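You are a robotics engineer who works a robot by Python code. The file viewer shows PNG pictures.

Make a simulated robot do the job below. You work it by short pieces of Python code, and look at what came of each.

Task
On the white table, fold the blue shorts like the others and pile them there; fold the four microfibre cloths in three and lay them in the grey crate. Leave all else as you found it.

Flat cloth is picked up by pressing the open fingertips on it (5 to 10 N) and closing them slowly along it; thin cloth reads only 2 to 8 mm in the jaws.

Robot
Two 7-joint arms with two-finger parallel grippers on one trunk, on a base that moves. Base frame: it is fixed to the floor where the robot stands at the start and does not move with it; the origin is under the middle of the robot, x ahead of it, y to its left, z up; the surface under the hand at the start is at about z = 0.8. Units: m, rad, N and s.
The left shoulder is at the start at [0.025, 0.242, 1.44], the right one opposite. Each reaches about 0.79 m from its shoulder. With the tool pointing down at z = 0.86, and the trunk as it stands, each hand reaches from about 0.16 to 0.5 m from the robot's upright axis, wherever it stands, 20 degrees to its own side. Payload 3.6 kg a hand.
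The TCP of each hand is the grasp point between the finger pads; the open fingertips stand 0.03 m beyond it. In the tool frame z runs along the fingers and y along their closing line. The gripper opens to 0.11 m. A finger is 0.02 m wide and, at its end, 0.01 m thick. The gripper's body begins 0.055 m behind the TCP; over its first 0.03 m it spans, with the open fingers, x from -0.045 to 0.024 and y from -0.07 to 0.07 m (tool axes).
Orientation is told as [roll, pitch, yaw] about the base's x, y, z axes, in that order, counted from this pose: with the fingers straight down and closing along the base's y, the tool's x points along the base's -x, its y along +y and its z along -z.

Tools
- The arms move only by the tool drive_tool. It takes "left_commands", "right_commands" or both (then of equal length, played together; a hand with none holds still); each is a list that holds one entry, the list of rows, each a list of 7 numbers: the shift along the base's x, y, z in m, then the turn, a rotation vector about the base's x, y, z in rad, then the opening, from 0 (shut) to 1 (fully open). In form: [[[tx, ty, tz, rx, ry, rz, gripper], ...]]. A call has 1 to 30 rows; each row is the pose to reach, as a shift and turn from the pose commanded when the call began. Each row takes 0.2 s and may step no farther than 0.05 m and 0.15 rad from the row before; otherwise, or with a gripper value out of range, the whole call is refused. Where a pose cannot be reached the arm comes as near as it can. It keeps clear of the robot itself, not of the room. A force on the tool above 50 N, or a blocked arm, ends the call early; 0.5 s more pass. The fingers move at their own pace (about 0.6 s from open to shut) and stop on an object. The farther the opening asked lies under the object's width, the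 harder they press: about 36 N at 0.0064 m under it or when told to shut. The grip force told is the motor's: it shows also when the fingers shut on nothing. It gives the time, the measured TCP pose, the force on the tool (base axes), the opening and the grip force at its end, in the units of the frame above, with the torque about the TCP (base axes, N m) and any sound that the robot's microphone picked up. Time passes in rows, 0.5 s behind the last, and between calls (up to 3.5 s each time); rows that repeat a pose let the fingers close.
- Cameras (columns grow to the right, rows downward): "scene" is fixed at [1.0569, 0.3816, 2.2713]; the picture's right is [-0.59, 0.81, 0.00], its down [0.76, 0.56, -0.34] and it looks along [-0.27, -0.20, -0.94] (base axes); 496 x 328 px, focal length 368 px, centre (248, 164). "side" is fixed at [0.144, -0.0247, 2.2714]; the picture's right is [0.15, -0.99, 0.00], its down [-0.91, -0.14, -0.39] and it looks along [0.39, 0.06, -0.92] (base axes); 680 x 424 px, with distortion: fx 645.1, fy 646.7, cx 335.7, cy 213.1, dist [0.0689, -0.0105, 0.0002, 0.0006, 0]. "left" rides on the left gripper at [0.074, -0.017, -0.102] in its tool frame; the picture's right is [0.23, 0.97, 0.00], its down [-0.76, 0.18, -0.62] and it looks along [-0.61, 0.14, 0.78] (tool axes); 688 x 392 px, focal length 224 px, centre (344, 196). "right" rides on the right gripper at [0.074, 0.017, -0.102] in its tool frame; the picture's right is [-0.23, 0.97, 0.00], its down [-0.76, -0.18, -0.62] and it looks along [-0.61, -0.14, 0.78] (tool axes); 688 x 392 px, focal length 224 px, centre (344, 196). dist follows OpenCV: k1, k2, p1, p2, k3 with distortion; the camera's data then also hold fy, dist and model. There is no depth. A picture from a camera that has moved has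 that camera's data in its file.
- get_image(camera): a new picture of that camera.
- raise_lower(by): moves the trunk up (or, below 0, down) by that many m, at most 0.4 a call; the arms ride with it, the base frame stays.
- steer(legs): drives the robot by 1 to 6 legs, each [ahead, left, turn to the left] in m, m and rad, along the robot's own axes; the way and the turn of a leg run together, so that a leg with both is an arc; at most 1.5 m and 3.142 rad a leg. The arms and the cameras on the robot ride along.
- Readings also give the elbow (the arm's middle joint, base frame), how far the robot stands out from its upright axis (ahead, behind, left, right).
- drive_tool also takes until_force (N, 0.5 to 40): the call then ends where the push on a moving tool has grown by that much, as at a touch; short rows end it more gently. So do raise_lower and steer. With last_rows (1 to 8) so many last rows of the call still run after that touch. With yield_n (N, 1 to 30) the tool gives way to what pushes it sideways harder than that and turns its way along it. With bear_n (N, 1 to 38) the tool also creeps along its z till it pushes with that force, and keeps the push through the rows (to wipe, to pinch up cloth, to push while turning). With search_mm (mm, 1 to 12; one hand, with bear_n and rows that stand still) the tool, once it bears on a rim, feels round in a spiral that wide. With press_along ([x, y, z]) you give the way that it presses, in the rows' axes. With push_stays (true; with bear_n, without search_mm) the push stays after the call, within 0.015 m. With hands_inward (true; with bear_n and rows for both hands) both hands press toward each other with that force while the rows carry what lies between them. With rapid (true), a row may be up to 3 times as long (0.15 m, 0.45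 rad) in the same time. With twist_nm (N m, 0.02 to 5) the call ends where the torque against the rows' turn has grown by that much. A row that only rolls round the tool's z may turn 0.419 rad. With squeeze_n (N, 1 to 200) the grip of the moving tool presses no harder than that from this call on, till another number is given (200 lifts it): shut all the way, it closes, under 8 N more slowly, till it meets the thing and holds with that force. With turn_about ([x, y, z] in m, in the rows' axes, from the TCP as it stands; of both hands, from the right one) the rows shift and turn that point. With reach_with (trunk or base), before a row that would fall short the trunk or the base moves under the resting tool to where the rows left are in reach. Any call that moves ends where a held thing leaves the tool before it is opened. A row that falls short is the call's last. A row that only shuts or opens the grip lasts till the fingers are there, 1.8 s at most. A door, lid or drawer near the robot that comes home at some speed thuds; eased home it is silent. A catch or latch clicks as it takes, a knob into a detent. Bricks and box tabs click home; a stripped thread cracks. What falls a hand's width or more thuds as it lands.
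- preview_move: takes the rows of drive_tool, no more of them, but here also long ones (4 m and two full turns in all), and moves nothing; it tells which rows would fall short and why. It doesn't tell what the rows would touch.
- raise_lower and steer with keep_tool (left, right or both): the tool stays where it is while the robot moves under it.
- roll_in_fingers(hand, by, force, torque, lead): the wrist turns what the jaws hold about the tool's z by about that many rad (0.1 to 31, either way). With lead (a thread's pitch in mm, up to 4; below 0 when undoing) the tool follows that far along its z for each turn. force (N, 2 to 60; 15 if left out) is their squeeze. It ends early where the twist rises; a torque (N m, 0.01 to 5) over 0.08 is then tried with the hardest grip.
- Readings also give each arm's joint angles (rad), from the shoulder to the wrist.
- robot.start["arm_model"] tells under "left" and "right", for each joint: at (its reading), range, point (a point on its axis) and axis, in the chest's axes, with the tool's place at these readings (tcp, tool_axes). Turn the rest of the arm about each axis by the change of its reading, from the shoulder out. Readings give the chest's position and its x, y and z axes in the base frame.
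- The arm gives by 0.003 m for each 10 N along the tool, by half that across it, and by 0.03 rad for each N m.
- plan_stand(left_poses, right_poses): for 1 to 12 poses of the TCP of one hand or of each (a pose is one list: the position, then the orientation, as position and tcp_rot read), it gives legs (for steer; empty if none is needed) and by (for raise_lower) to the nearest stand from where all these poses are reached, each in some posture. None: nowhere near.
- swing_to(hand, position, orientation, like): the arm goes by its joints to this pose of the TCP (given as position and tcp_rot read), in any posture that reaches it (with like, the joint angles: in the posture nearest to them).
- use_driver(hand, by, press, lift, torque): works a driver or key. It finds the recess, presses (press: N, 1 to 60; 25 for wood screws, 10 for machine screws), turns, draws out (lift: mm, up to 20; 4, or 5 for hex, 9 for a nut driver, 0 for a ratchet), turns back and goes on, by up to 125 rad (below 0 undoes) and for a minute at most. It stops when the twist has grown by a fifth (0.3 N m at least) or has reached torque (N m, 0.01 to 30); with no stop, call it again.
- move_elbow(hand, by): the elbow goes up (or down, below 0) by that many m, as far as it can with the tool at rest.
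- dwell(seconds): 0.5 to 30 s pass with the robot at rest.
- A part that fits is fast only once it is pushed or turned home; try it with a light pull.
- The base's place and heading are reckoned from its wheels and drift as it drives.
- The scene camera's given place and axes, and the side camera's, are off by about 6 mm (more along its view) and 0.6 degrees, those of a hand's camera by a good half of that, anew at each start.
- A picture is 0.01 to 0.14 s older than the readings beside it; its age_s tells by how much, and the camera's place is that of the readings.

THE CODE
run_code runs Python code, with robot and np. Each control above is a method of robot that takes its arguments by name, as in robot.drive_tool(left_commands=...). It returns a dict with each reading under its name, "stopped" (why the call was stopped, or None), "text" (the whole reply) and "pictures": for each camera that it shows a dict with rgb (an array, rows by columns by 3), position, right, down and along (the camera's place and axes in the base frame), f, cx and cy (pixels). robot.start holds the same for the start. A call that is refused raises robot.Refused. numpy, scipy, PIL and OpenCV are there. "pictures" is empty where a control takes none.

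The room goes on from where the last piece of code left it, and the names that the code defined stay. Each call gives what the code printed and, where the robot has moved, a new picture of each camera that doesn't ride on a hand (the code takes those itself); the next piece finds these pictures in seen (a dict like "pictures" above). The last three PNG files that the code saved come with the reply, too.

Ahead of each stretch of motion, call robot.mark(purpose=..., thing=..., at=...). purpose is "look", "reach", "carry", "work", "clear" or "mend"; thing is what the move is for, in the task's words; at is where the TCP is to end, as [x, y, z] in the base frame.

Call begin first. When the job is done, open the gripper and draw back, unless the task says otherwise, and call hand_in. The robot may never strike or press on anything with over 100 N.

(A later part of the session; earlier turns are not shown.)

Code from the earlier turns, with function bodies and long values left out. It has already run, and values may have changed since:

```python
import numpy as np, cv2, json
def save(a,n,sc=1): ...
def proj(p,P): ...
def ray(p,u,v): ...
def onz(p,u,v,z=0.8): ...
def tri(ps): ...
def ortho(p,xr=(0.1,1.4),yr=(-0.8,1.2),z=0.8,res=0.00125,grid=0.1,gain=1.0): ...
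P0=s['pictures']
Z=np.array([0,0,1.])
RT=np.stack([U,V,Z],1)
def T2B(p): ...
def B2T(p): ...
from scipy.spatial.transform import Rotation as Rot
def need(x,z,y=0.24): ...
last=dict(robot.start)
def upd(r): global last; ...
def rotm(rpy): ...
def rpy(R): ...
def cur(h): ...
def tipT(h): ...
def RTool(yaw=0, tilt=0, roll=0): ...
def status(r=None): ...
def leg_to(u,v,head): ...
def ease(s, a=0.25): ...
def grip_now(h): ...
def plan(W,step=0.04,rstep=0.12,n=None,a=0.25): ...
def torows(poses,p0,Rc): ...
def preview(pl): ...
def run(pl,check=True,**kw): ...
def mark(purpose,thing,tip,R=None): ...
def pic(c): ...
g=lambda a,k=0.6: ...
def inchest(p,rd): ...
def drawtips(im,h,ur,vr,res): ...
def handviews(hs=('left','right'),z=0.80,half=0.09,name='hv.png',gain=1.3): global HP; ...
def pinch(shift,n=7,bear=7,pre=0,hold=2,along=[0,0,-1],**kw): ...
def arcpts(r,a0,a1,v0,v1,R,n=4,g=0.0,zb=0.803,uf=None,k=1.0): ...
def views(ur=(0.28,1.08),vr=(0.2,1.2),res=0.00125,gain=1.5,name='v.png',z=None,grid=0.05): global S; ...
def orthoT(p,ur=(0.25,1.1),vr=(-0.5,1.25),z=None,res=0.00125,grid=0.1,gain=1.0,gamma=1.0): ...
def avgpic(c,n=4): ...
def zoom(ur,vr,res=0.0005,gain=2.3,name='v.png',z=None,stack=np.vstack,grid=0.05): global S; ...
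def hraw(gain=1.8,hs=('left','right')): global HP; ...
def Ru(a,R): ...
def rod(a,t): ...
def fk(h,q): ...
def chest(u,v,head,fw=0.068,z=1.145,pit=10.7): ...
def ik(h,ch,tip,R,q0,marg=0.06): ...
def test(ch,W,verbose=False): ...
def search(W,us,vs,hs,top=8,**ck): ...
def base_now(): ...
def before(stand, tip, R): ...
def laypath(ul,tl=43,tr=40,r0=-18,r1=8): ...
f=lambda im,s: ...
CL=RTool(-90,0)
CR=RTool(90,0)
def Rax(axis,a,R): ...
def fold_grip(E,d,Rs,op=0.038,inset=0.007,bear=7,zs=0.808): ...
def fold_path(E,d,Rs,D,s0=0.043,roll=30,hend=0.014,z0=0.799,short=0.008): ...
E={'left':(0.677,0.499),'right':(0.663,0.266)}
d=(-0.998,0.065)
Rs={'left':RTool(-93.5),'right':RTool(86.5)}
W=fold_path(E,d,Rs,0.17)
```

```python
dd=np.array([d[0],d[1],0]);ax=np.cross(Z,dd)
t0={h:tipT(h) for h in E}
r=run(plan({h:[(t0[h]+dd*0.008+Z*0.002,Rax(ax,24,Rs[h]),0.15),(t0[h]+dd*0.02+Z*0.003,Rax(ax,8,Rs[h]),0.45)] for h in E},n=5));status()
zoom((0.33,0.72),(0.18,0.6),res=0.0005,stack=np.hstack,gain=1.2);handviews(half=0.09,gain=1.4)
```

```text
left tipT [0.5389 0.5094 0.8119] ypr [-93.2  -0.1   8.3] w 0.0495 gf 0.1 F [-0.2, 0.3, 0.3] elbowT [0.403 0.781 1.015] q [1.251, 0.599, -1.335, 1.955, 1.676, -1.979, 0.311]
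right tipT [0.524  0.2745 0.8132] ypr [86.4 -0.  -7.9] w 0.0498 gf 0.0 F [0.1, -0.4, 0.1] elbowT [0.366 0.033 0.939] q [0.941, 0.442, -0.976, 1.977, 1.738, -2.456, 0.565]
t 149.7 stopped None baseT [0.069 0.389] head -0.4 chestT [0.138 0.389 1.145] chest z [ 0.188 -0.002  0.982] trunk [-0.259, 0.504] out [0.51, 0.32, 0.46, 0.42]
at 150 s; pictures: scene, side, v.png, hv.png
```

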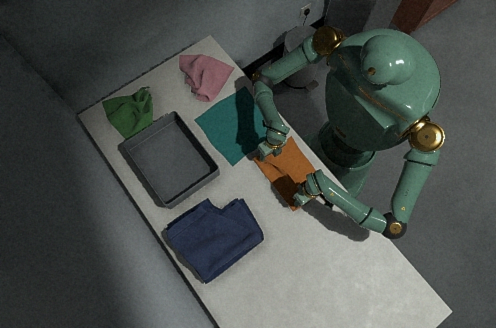

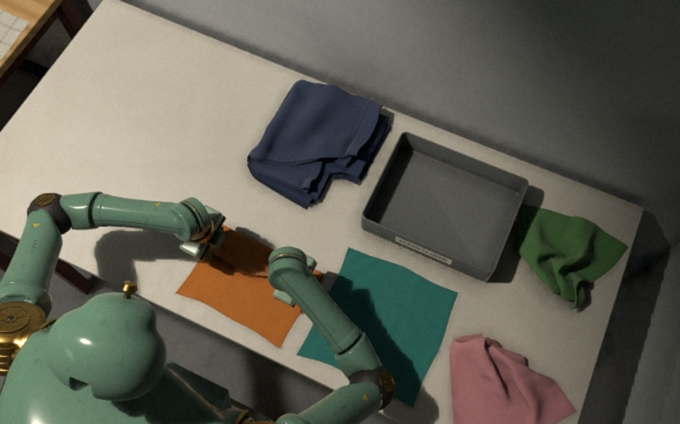

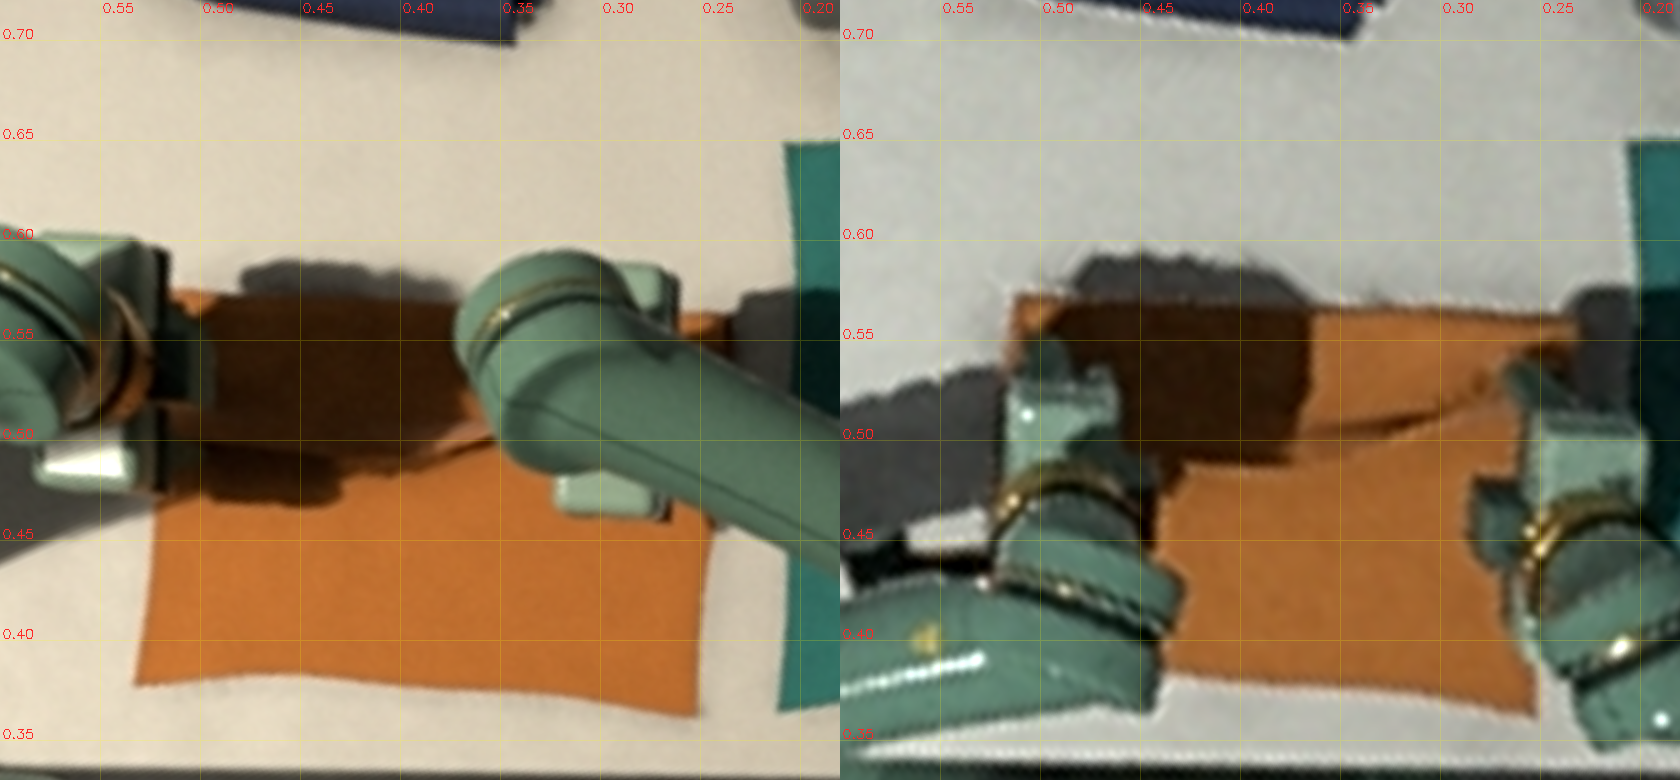

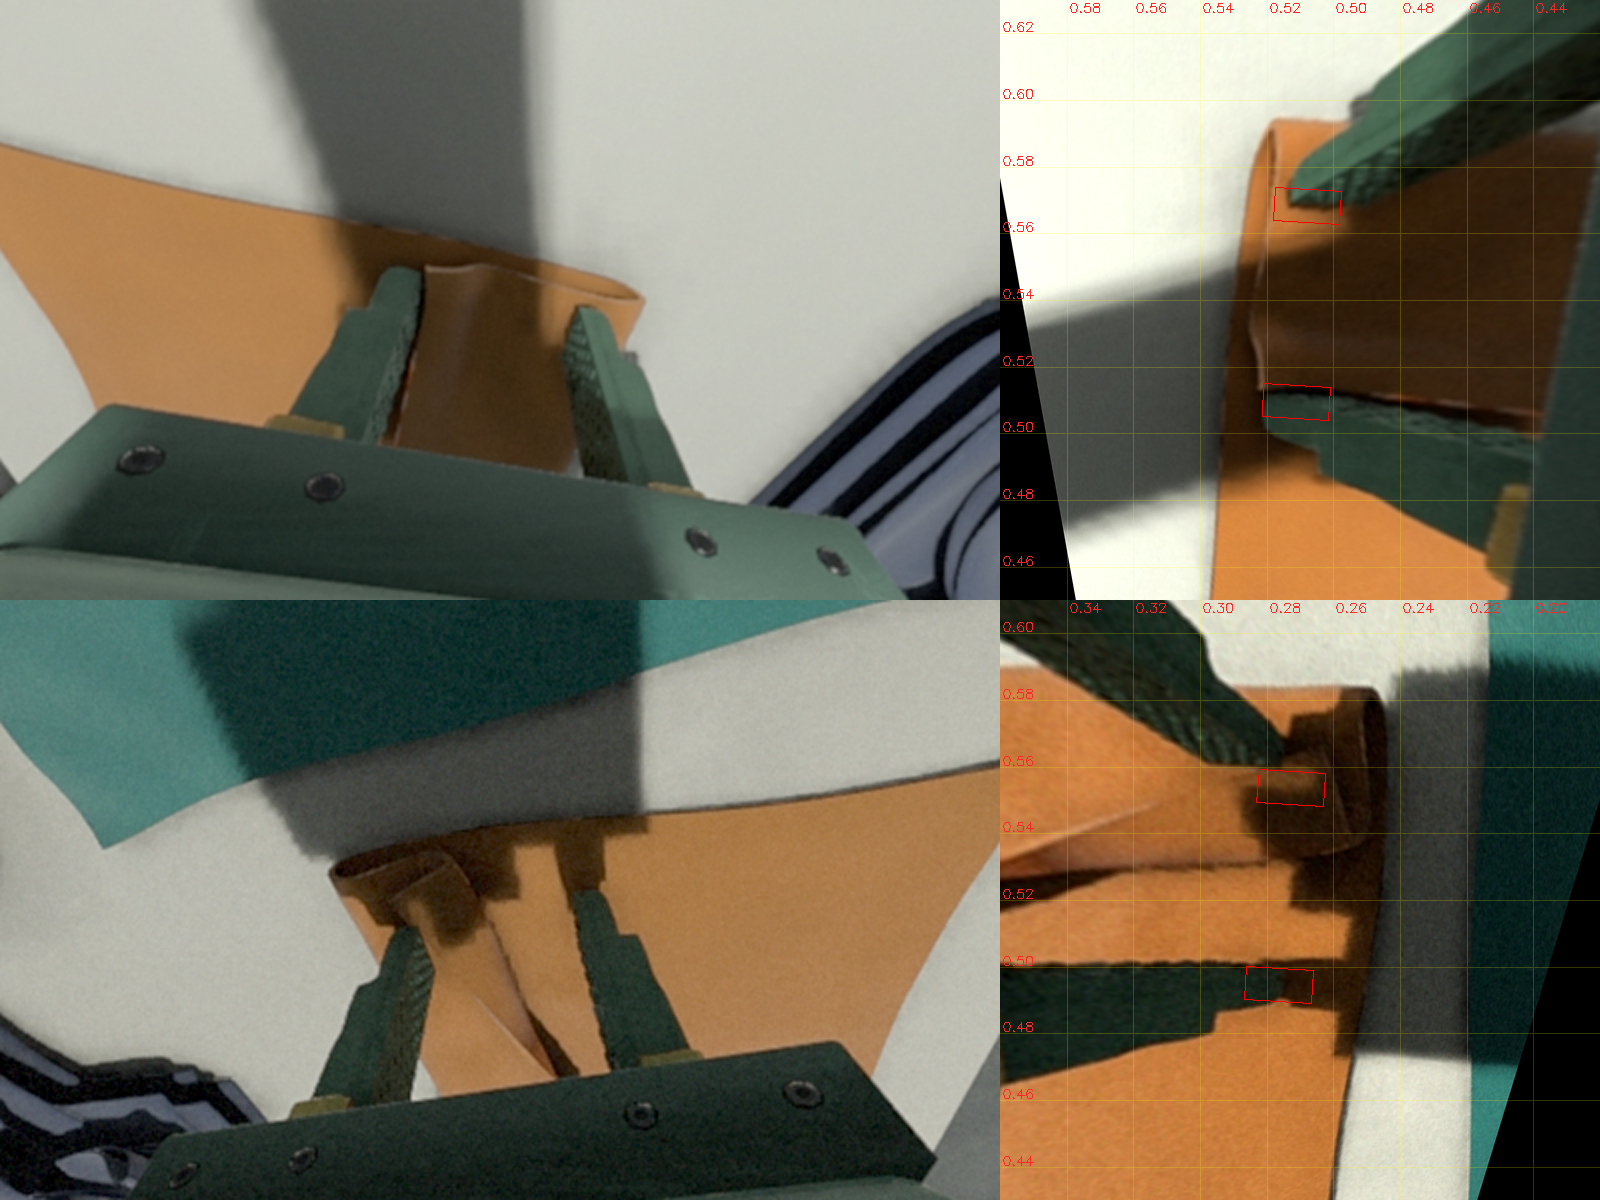

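```python
t0={h:tipT(h) for h in E}
r=run(plan({'left':[(t0['left']+dd*0.015+Z*0.008,Rax(ax,4,Rs['left']),0.45),(t0['left']+dd*0.055+Z*0.02,Rs['left'],0.45)],
            'right':[(t0['right']+dd*0.008-Z*0.002,Rax(ax,0,Rs['right']),0.45),(t0['right']+dd*0.055-Z*0.003,Rs['right'],0.45)]},step=0.012));status()
zoom((0.33,0.72),(0.18,0.6),res=0.0005,stack=np.hstack,gain=1.2);handviews(half=0.09,gain=1.4)
```

```text
left tipT [0.4841 0.5129 0.8322] ypr [-93.5  -0.2  -0.1] w 0.0495 gf 0.0 F [-0.2, -0.1, -0.2] elbowT [0.408 0.791 1.037] q [1.339, 0.637, -1.396, 2.068, 1.922, -2.042, 0.449]
right tipT [0.4687 0.2775 0.8104] ypr [86.2  0.1  0. ] w 0.0498 gf 0.0 F [0.1, -0.1, 0.1] elbowT [0.367 0.018 0.951] q [0.979, 0.499, -1.075, 2.068, 1.934, -2.454, 0.728]
t 151.5 stopped None baseT [0.069 0.389] head -0.4 chestT [0.137 0.389 1.145] chest z [ 0.187 -0.002  0.982] trunk [-0.259, 0.504] out [0.47, 0.32, 0.47, 0.44]
at 152 s; pictures: scene, side, v.png, hv.png
```

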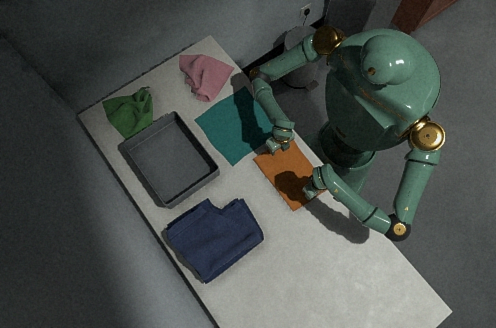

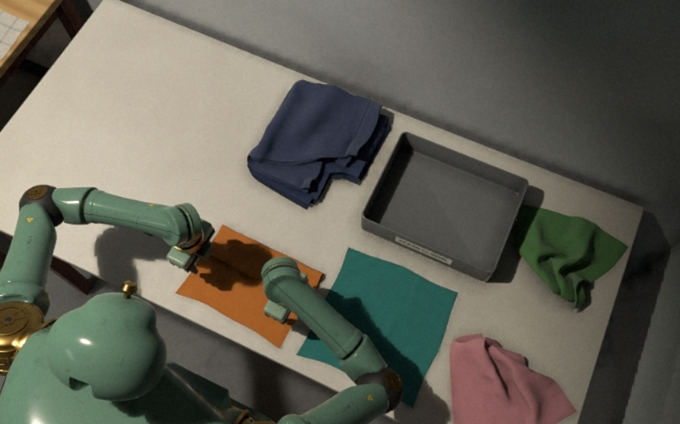

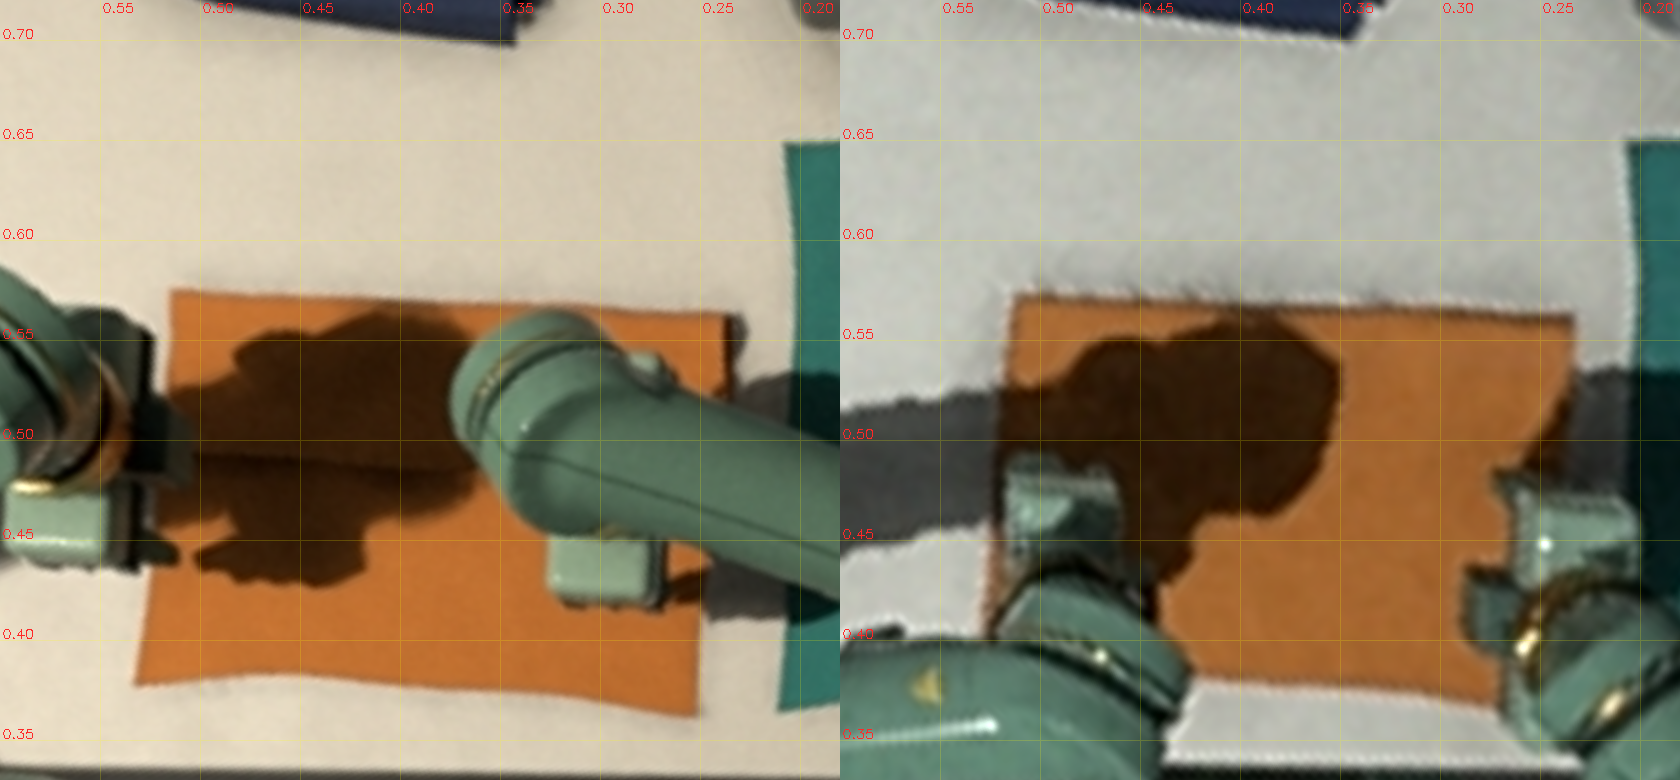

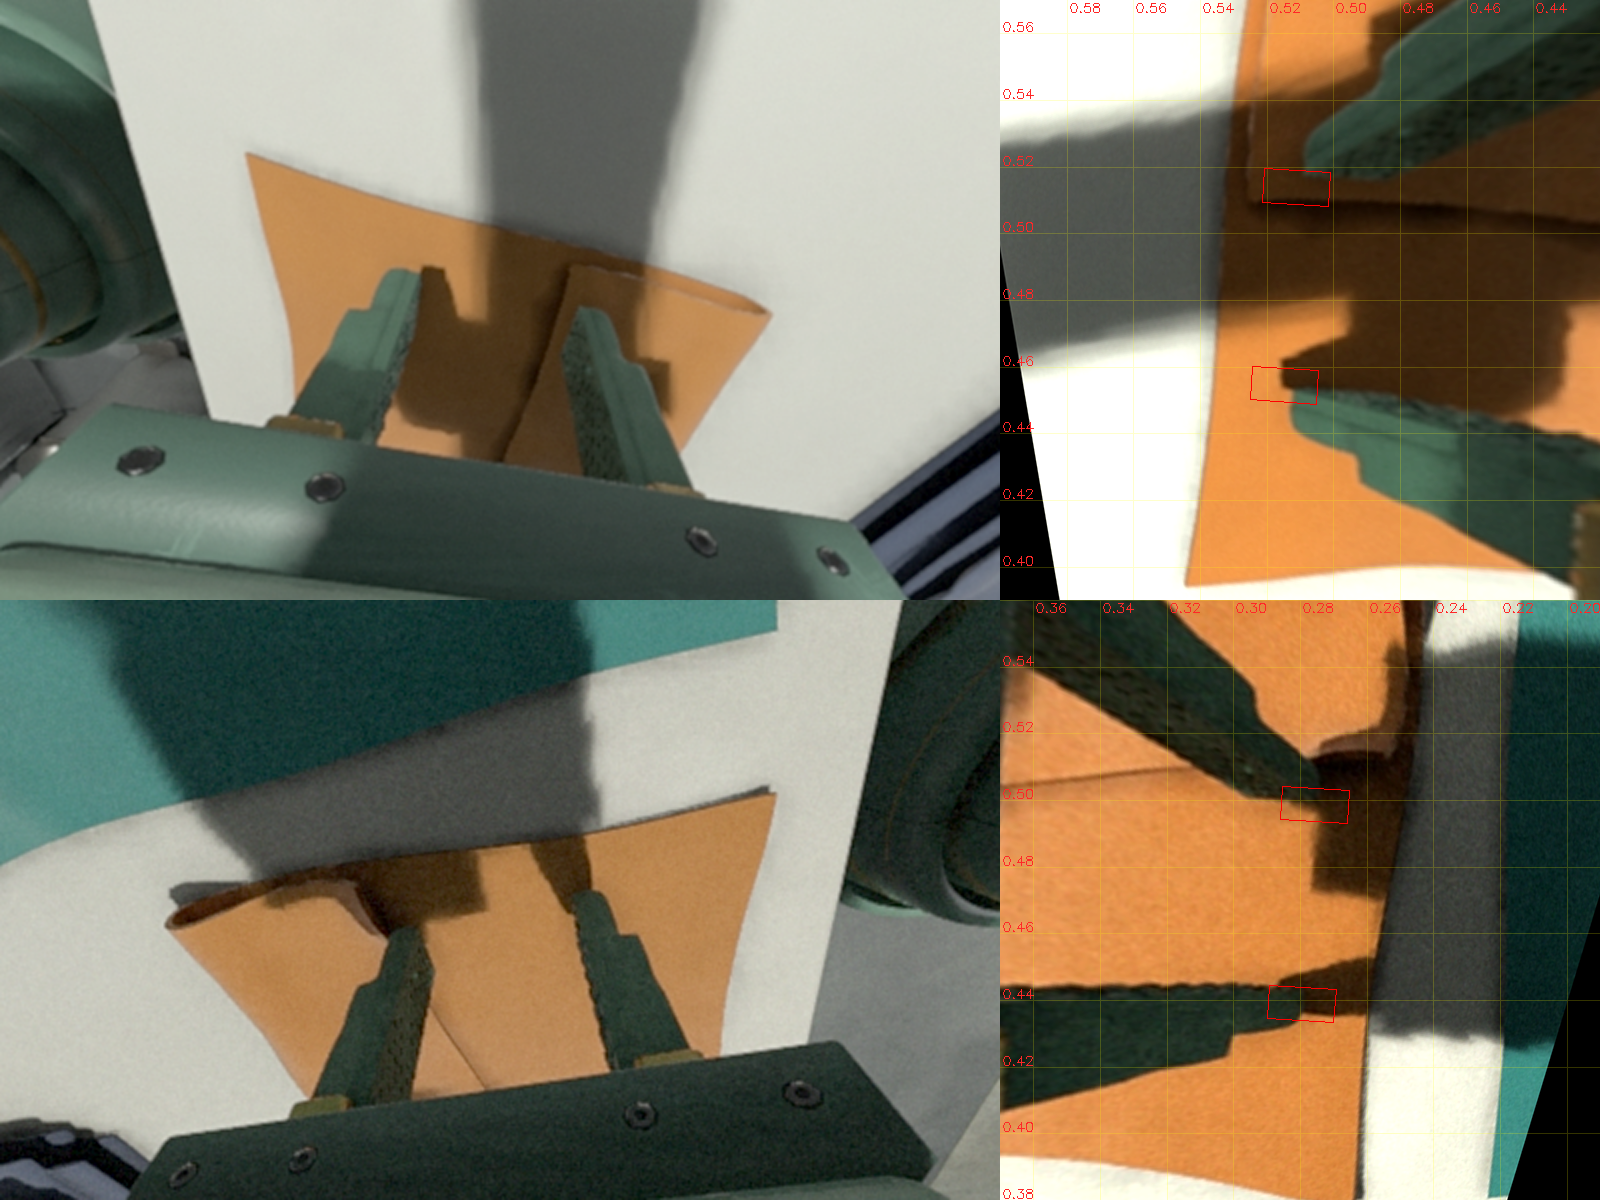

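```python
def fold_release(E,d,Rs,zsw=0.8125,sweep=0.05):
    dd=np.array([d[0],d[1],0]);dd/=np.linalg.norm(dd);ax=np.cross(Z,dd);t0={h:tipT(h)*[1,1,0] for h in E}
    return {h:[(t0[h]+dd*0.008+Z*(zsw+0.002),Rax(ax,24,Rs[h]),0.15),(t0[h]+dd*0.02+Z*(zsw+0.001),Rax(ax,8,Rs[h]),0.45),(t0[h]+dd*(0.02+sweep)+Z*(zsw-0.001),Rs[h],0.45)] for h in E}
E={'left':(0.396,0.519),'right':(0.381,0.290)};d=(0.998,-0.065)
mark('reach','orange cloth',[0.407,0.288,0.80],CR)
r=fold_grip(E,d,Rs,zs=0.809)
mark('work','orange cloth',[0.525,0.28,0.818],CR)
W=fold_path(E,d,Rs,0.195,hend=0.019)
r=run(plan(W,step=0.018,rstep=0.1));status()
zoom((0.33,0.72),(0.18,0.6),res=0.0005,stack=np.hstack,gain=1.2);handviews(half=0.09,gain=1.4,z=0.805)
```

```text
{'left': (0.0054, 4.0, np.float64(0.7984)), 'right': (0.0054, 6.4, np.float64(0.7996))} []
left tipT [0.5408 0.5103 0.8155] ypr [-93.3  -0.2 -29.7] w 0.0039 gf 36.3 F [-0.5, 0.3, -0.1] elbowT [0.448 0.708 1.049] q [1.44, 0.349, -1.477, 1.23, 2.498, -2.271, 0.108]
right tipT [0.5257 0.2814 0.8162] ypr [86.5 -0.  29.9] w 0.0048 gf 4.2 F [0.2, 0.1, 0.5] elbowT [0.429 0.07  1.012] q [1.29, 0.328, -1.239, 1.292, 2.471, -2.435, 0.377]
t 158.4 stopped None baseT [0.069 0.389] head -0.4 chestT [0.138 0.389 1.145] chest z [ 0.188 -0.002  0.982] trunk [-0.259, 0.504] out [0.63, 0.32, 0.39, 0.39]
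at 159 s; pictures: scene, side, v.png, hv.png
```

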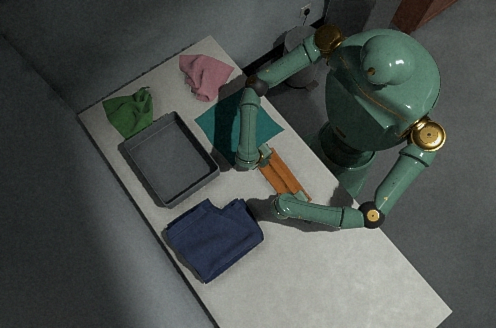

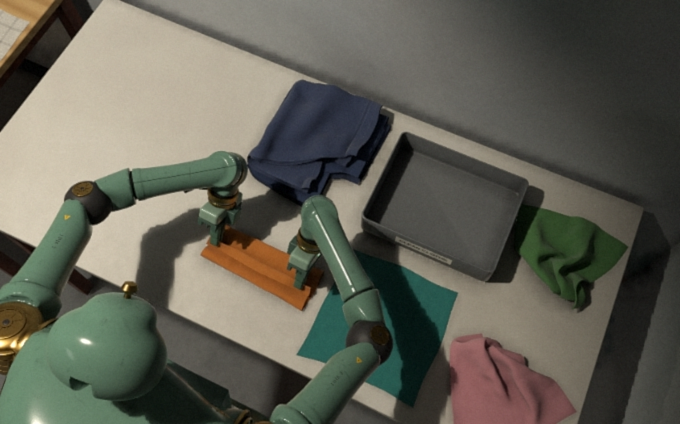

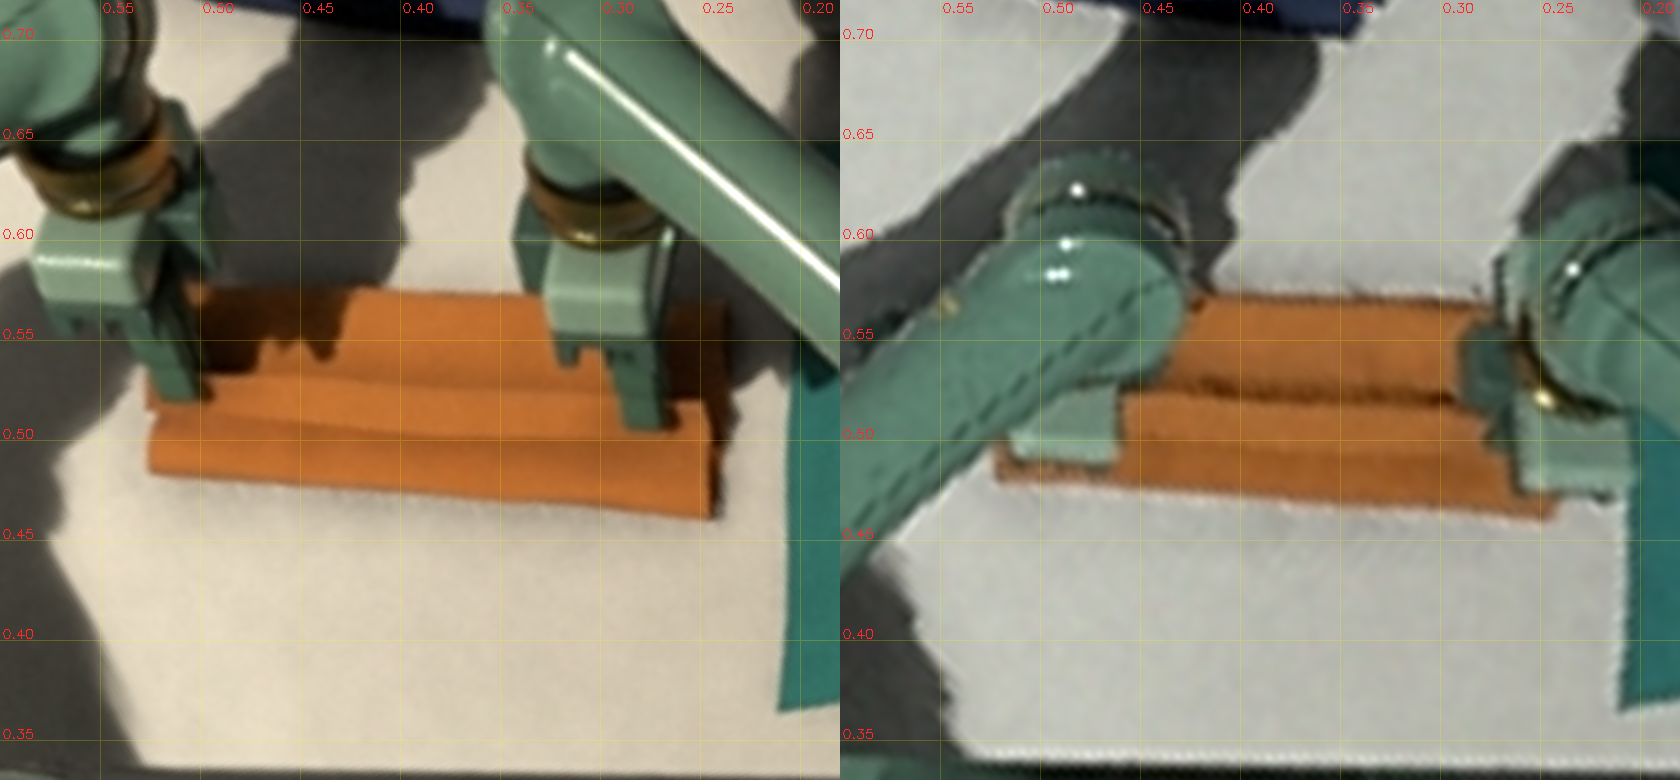

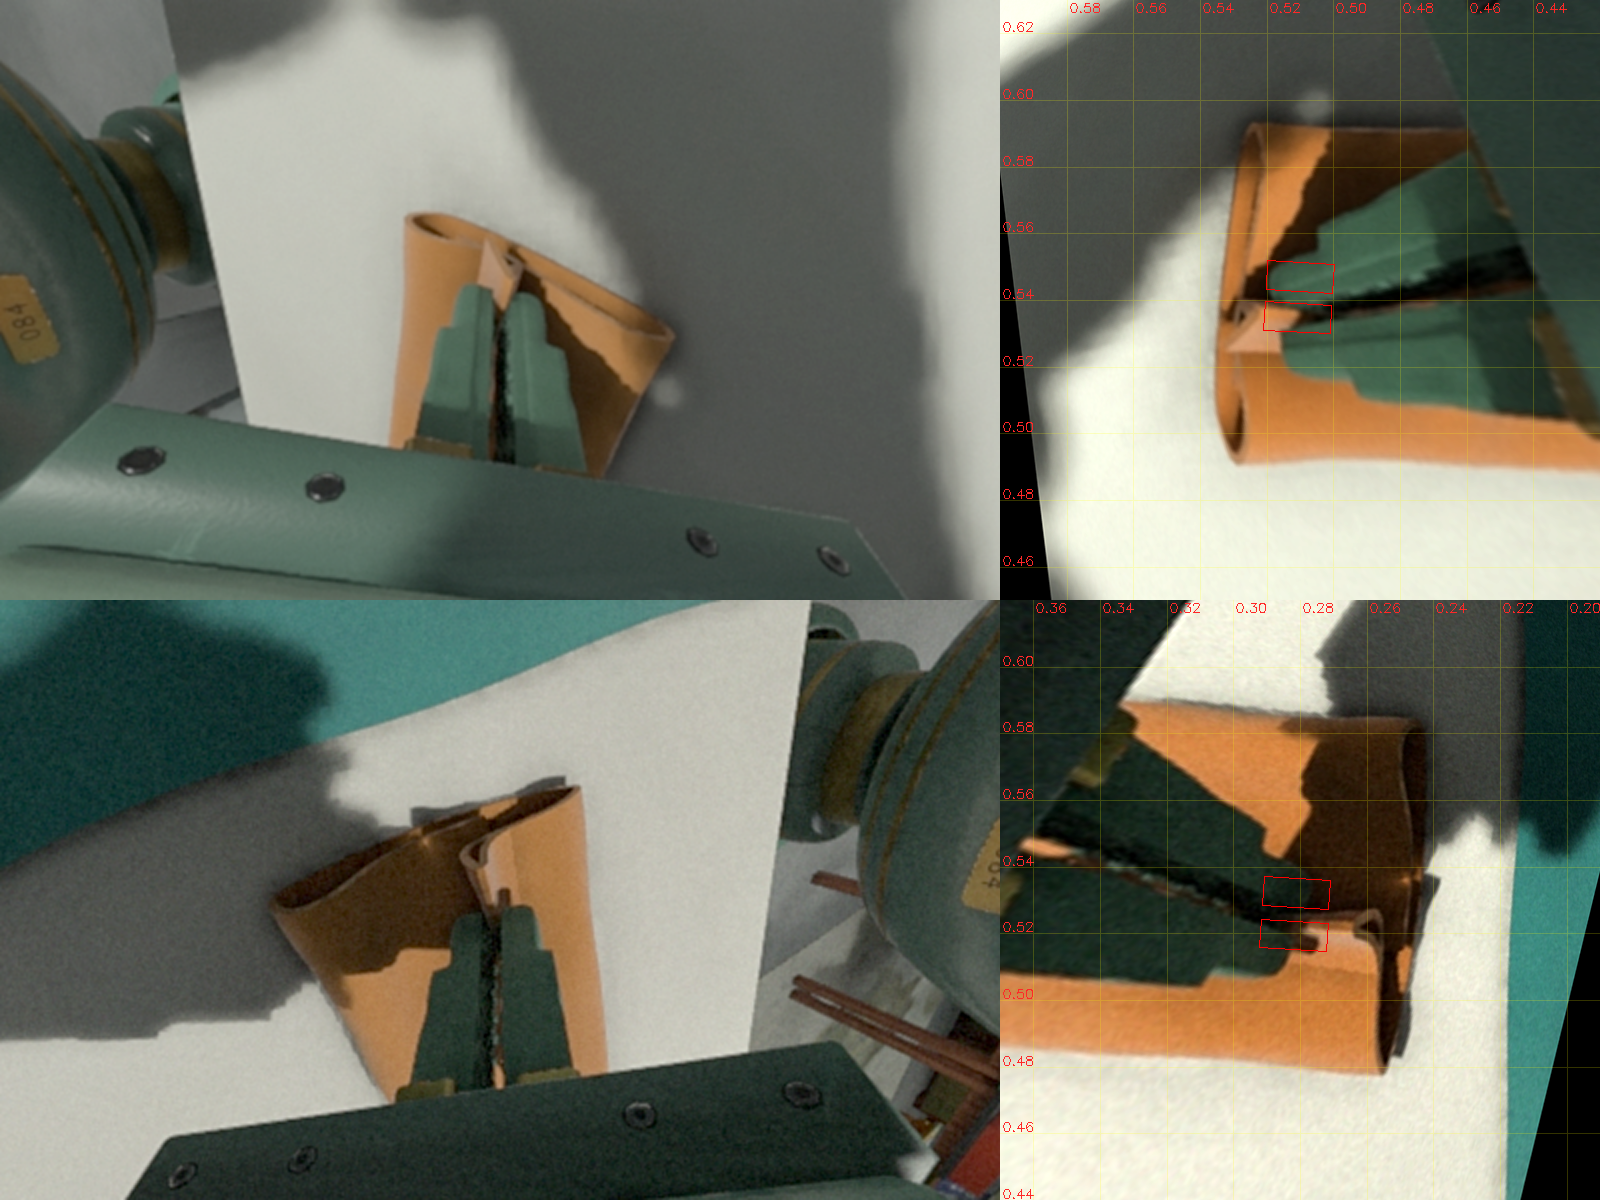

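```python
dd=np.array([d[0],d[1],0]);t0={h:tipT(h) for h in E}
W=fold_release(E,d,Rs,zsw=0.816)
W={h:[(t0[h]+dd*0.009,None,0)]+[(p+dd*0.009,R,g_) for p,R,g_ in W[h]]+[(W[h][-1][0]+dd*0.012+Z*0.035,None,0.5)] for h in E}
r=run(plan(W,step=0.013,rstep=0.1));status()
zoom((0.40,0.72),(0.18,0.6),res=0.0005,stack=np.hstack,gain=1.2);handviews(half=0.12,gain=1.4,z=0.805)
```

```text
left tipT [0.6227 0.5049 0.85  ] ypr [-93.6  -0.   -0.1] w 0.0534 gf 0.1 F [0.1, -0.1, -0.1] elbowT [0.442 0.731 1.05 ] q [1.419, 0.422, -1.285, 1.464, 1.941, -2.061, 0.051]
right tipT [0.6073 0.275  0.8494] ypr [86.3  0.1  0.3] w 0.0558 gf 0.0 F [0.1, -0.4, -0.2] elbowT [0.425 0.059 1.01 ] q [1.258, 0.36, -1.059, 1.515, 1.925, -2.316, 0.304]
t 161.8 stopped None baseT [0.069 0.389] head -0.4 chestT [0.138 0.389 1.145] chest z [ 0.188 -0.002  0.982] trunk [-0.259, 0.504] out [0.61, 0.32, 0.42, 0.4]
at 162 s; pictures: scene, side, v.png, hv.png
```

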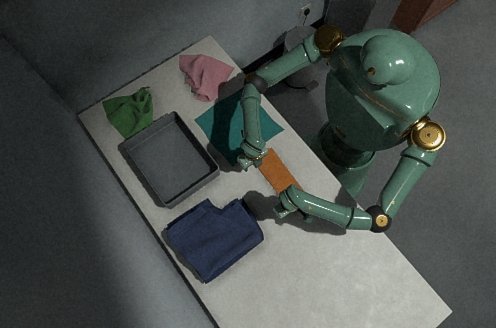

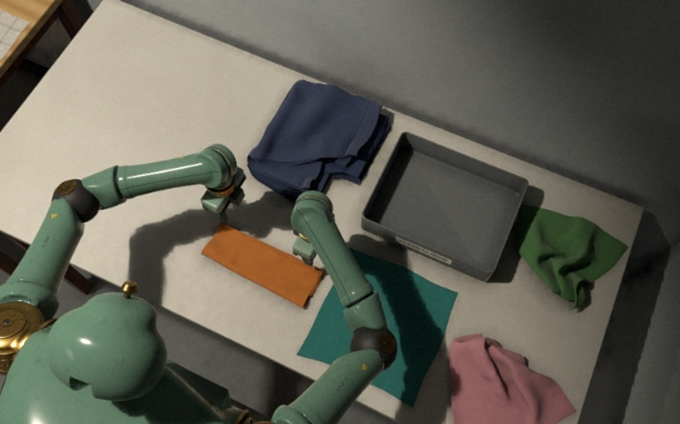

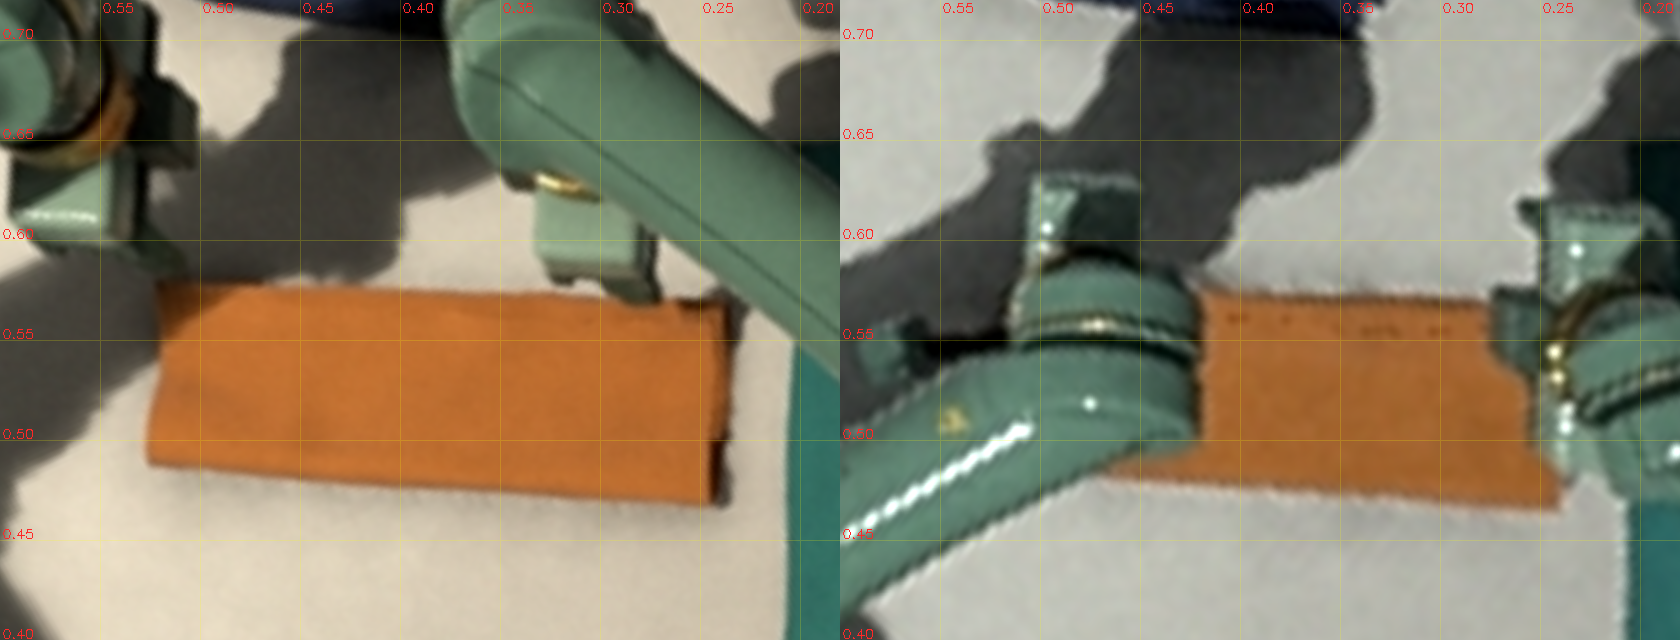

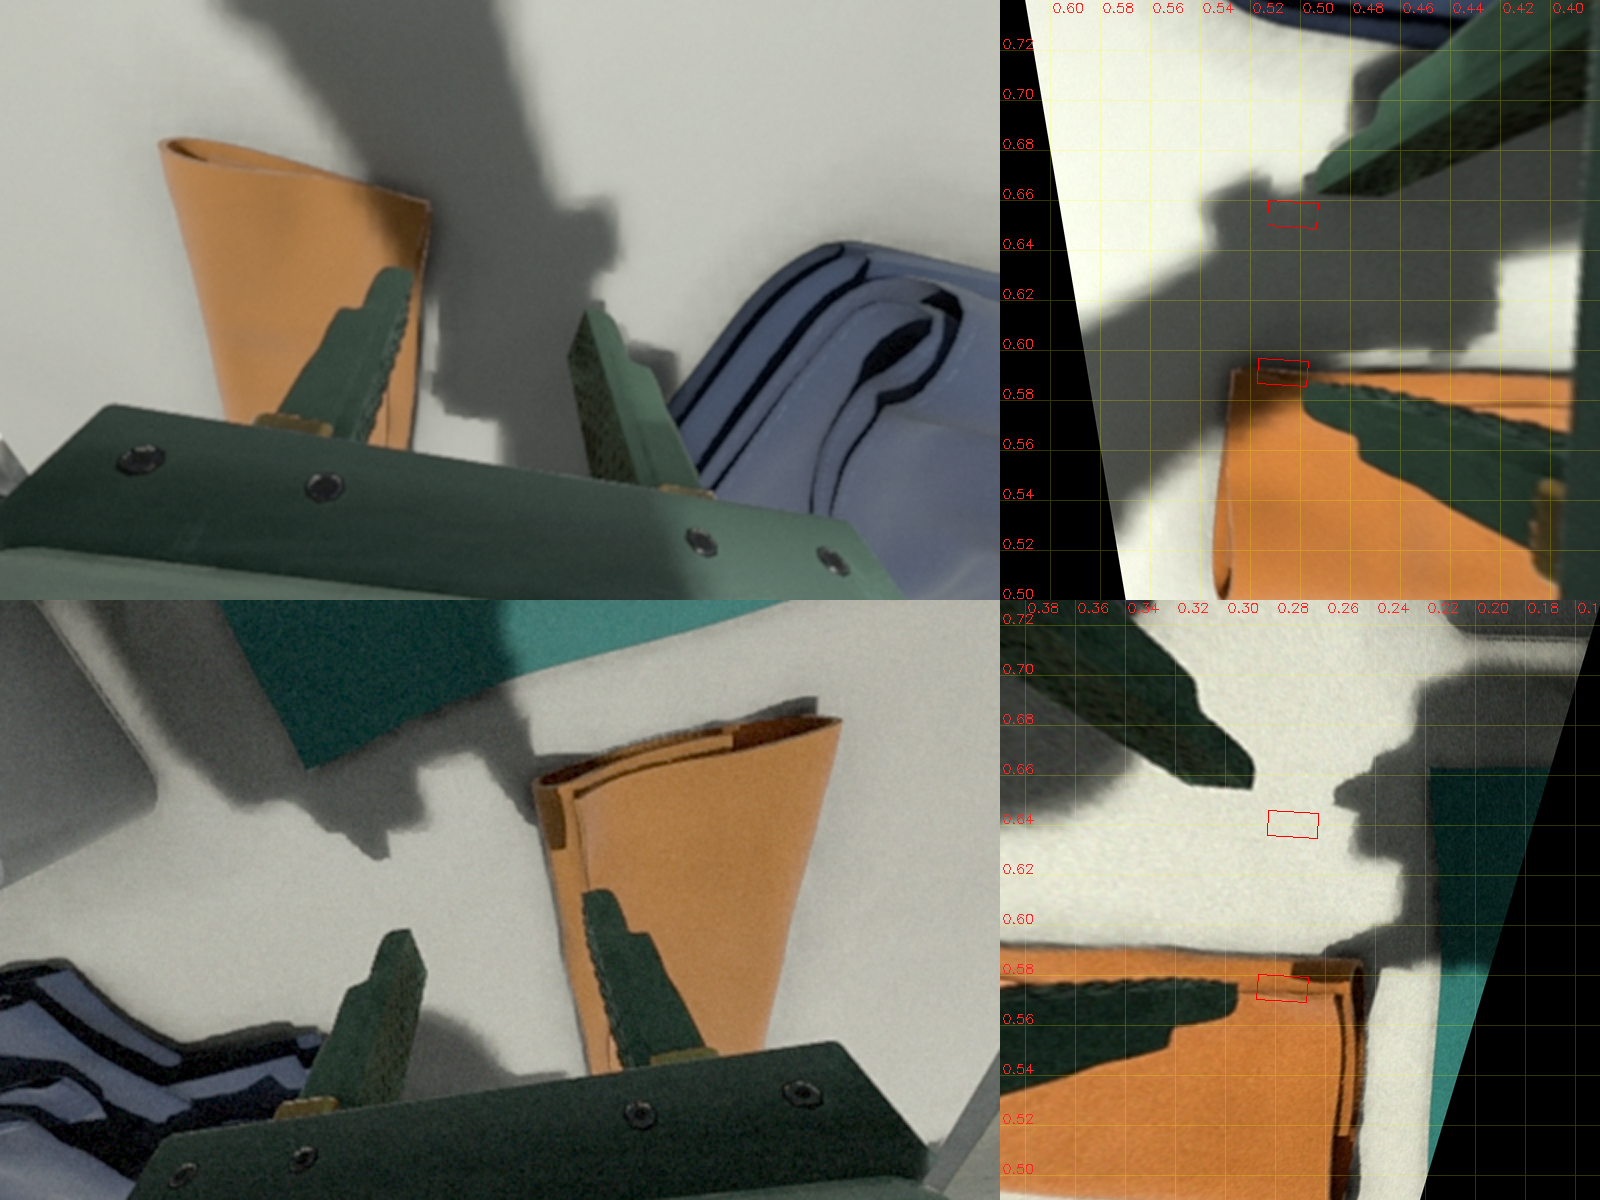

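```python
save(np.vstack([np.hstack([orthoT(P0[c],(0.66,1.02),(-0.18,0.25),z=z,res=0.0006,grid=0.05,gain=2.0) for c in('side','scene')]) for z in(0.867,0.80)]),'a.png')
def end_grip(EL,ER,tilt=15,op=0.05,out=0.006,yaw=None):
    EL=np.array([*EL,0.]);ER=np.array([*ER,0.]);e=(EL-ER)/np.linalg.norm(EL-ER)
    yaw=np.degrees(np.arctan2(-e[0],e[1])) if yaw is None else yaw;f=np.cross(e,Z)
    Rs={'left':RTool(yaw,tilt,-5),'right':RTool(yaw,tilt,5)}
    c={'left':EL-e*(op/2-out)+f*0.006,'right':ER+e*(op/2-out)+f*0.006}
    return c,Rs,e
c,Rs,e=end_grip((0.545,0.531),(0.535,0.251))
mark('reach','orange cloth',c['right']+Z*0.803,Rs['right'])
r=run(plan({h:[(c[h]+Z*0.845,Rs[h],0.455)] for h in c},rstep=0.145,a=0.15));status()
handviews(half=0.09,gain=1.4,z=0.803)
```

```text
left tipT [0.5498 0.5116 0.8454] ypr [-1.9 15.  -4.9] w 0.0504 gf 0.1 F [0.0, -0.1, -0.4] elbowT [0.399 0.806 1.045] q [1.349, 0.695, -1.382, 2.063, 1.593, -1.805, 1.857]
right tipT [0.5422 0.2702 0.8452] ypr [-2.  14.9  4.9] w 0.0498 gf 0.0 F [0.2, 0.0, 0.2] elbowT [ 0.381 -0.009  0.992] q [1.131, 0.597, -1.134, 2.07, 1.614, -2.087, 1.976]
t 164.8 stopped None baseT [0.069 0.389] head -0.4 chestT [0.138 0.389 1.146] chest z [ 0.188 -0.002  0.982] trunk [-0.259, 0.504] out [0.5, 0.32, 0.49, 0.47]
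at 165 s; pictures: scene, side, a.png, hv.png
```

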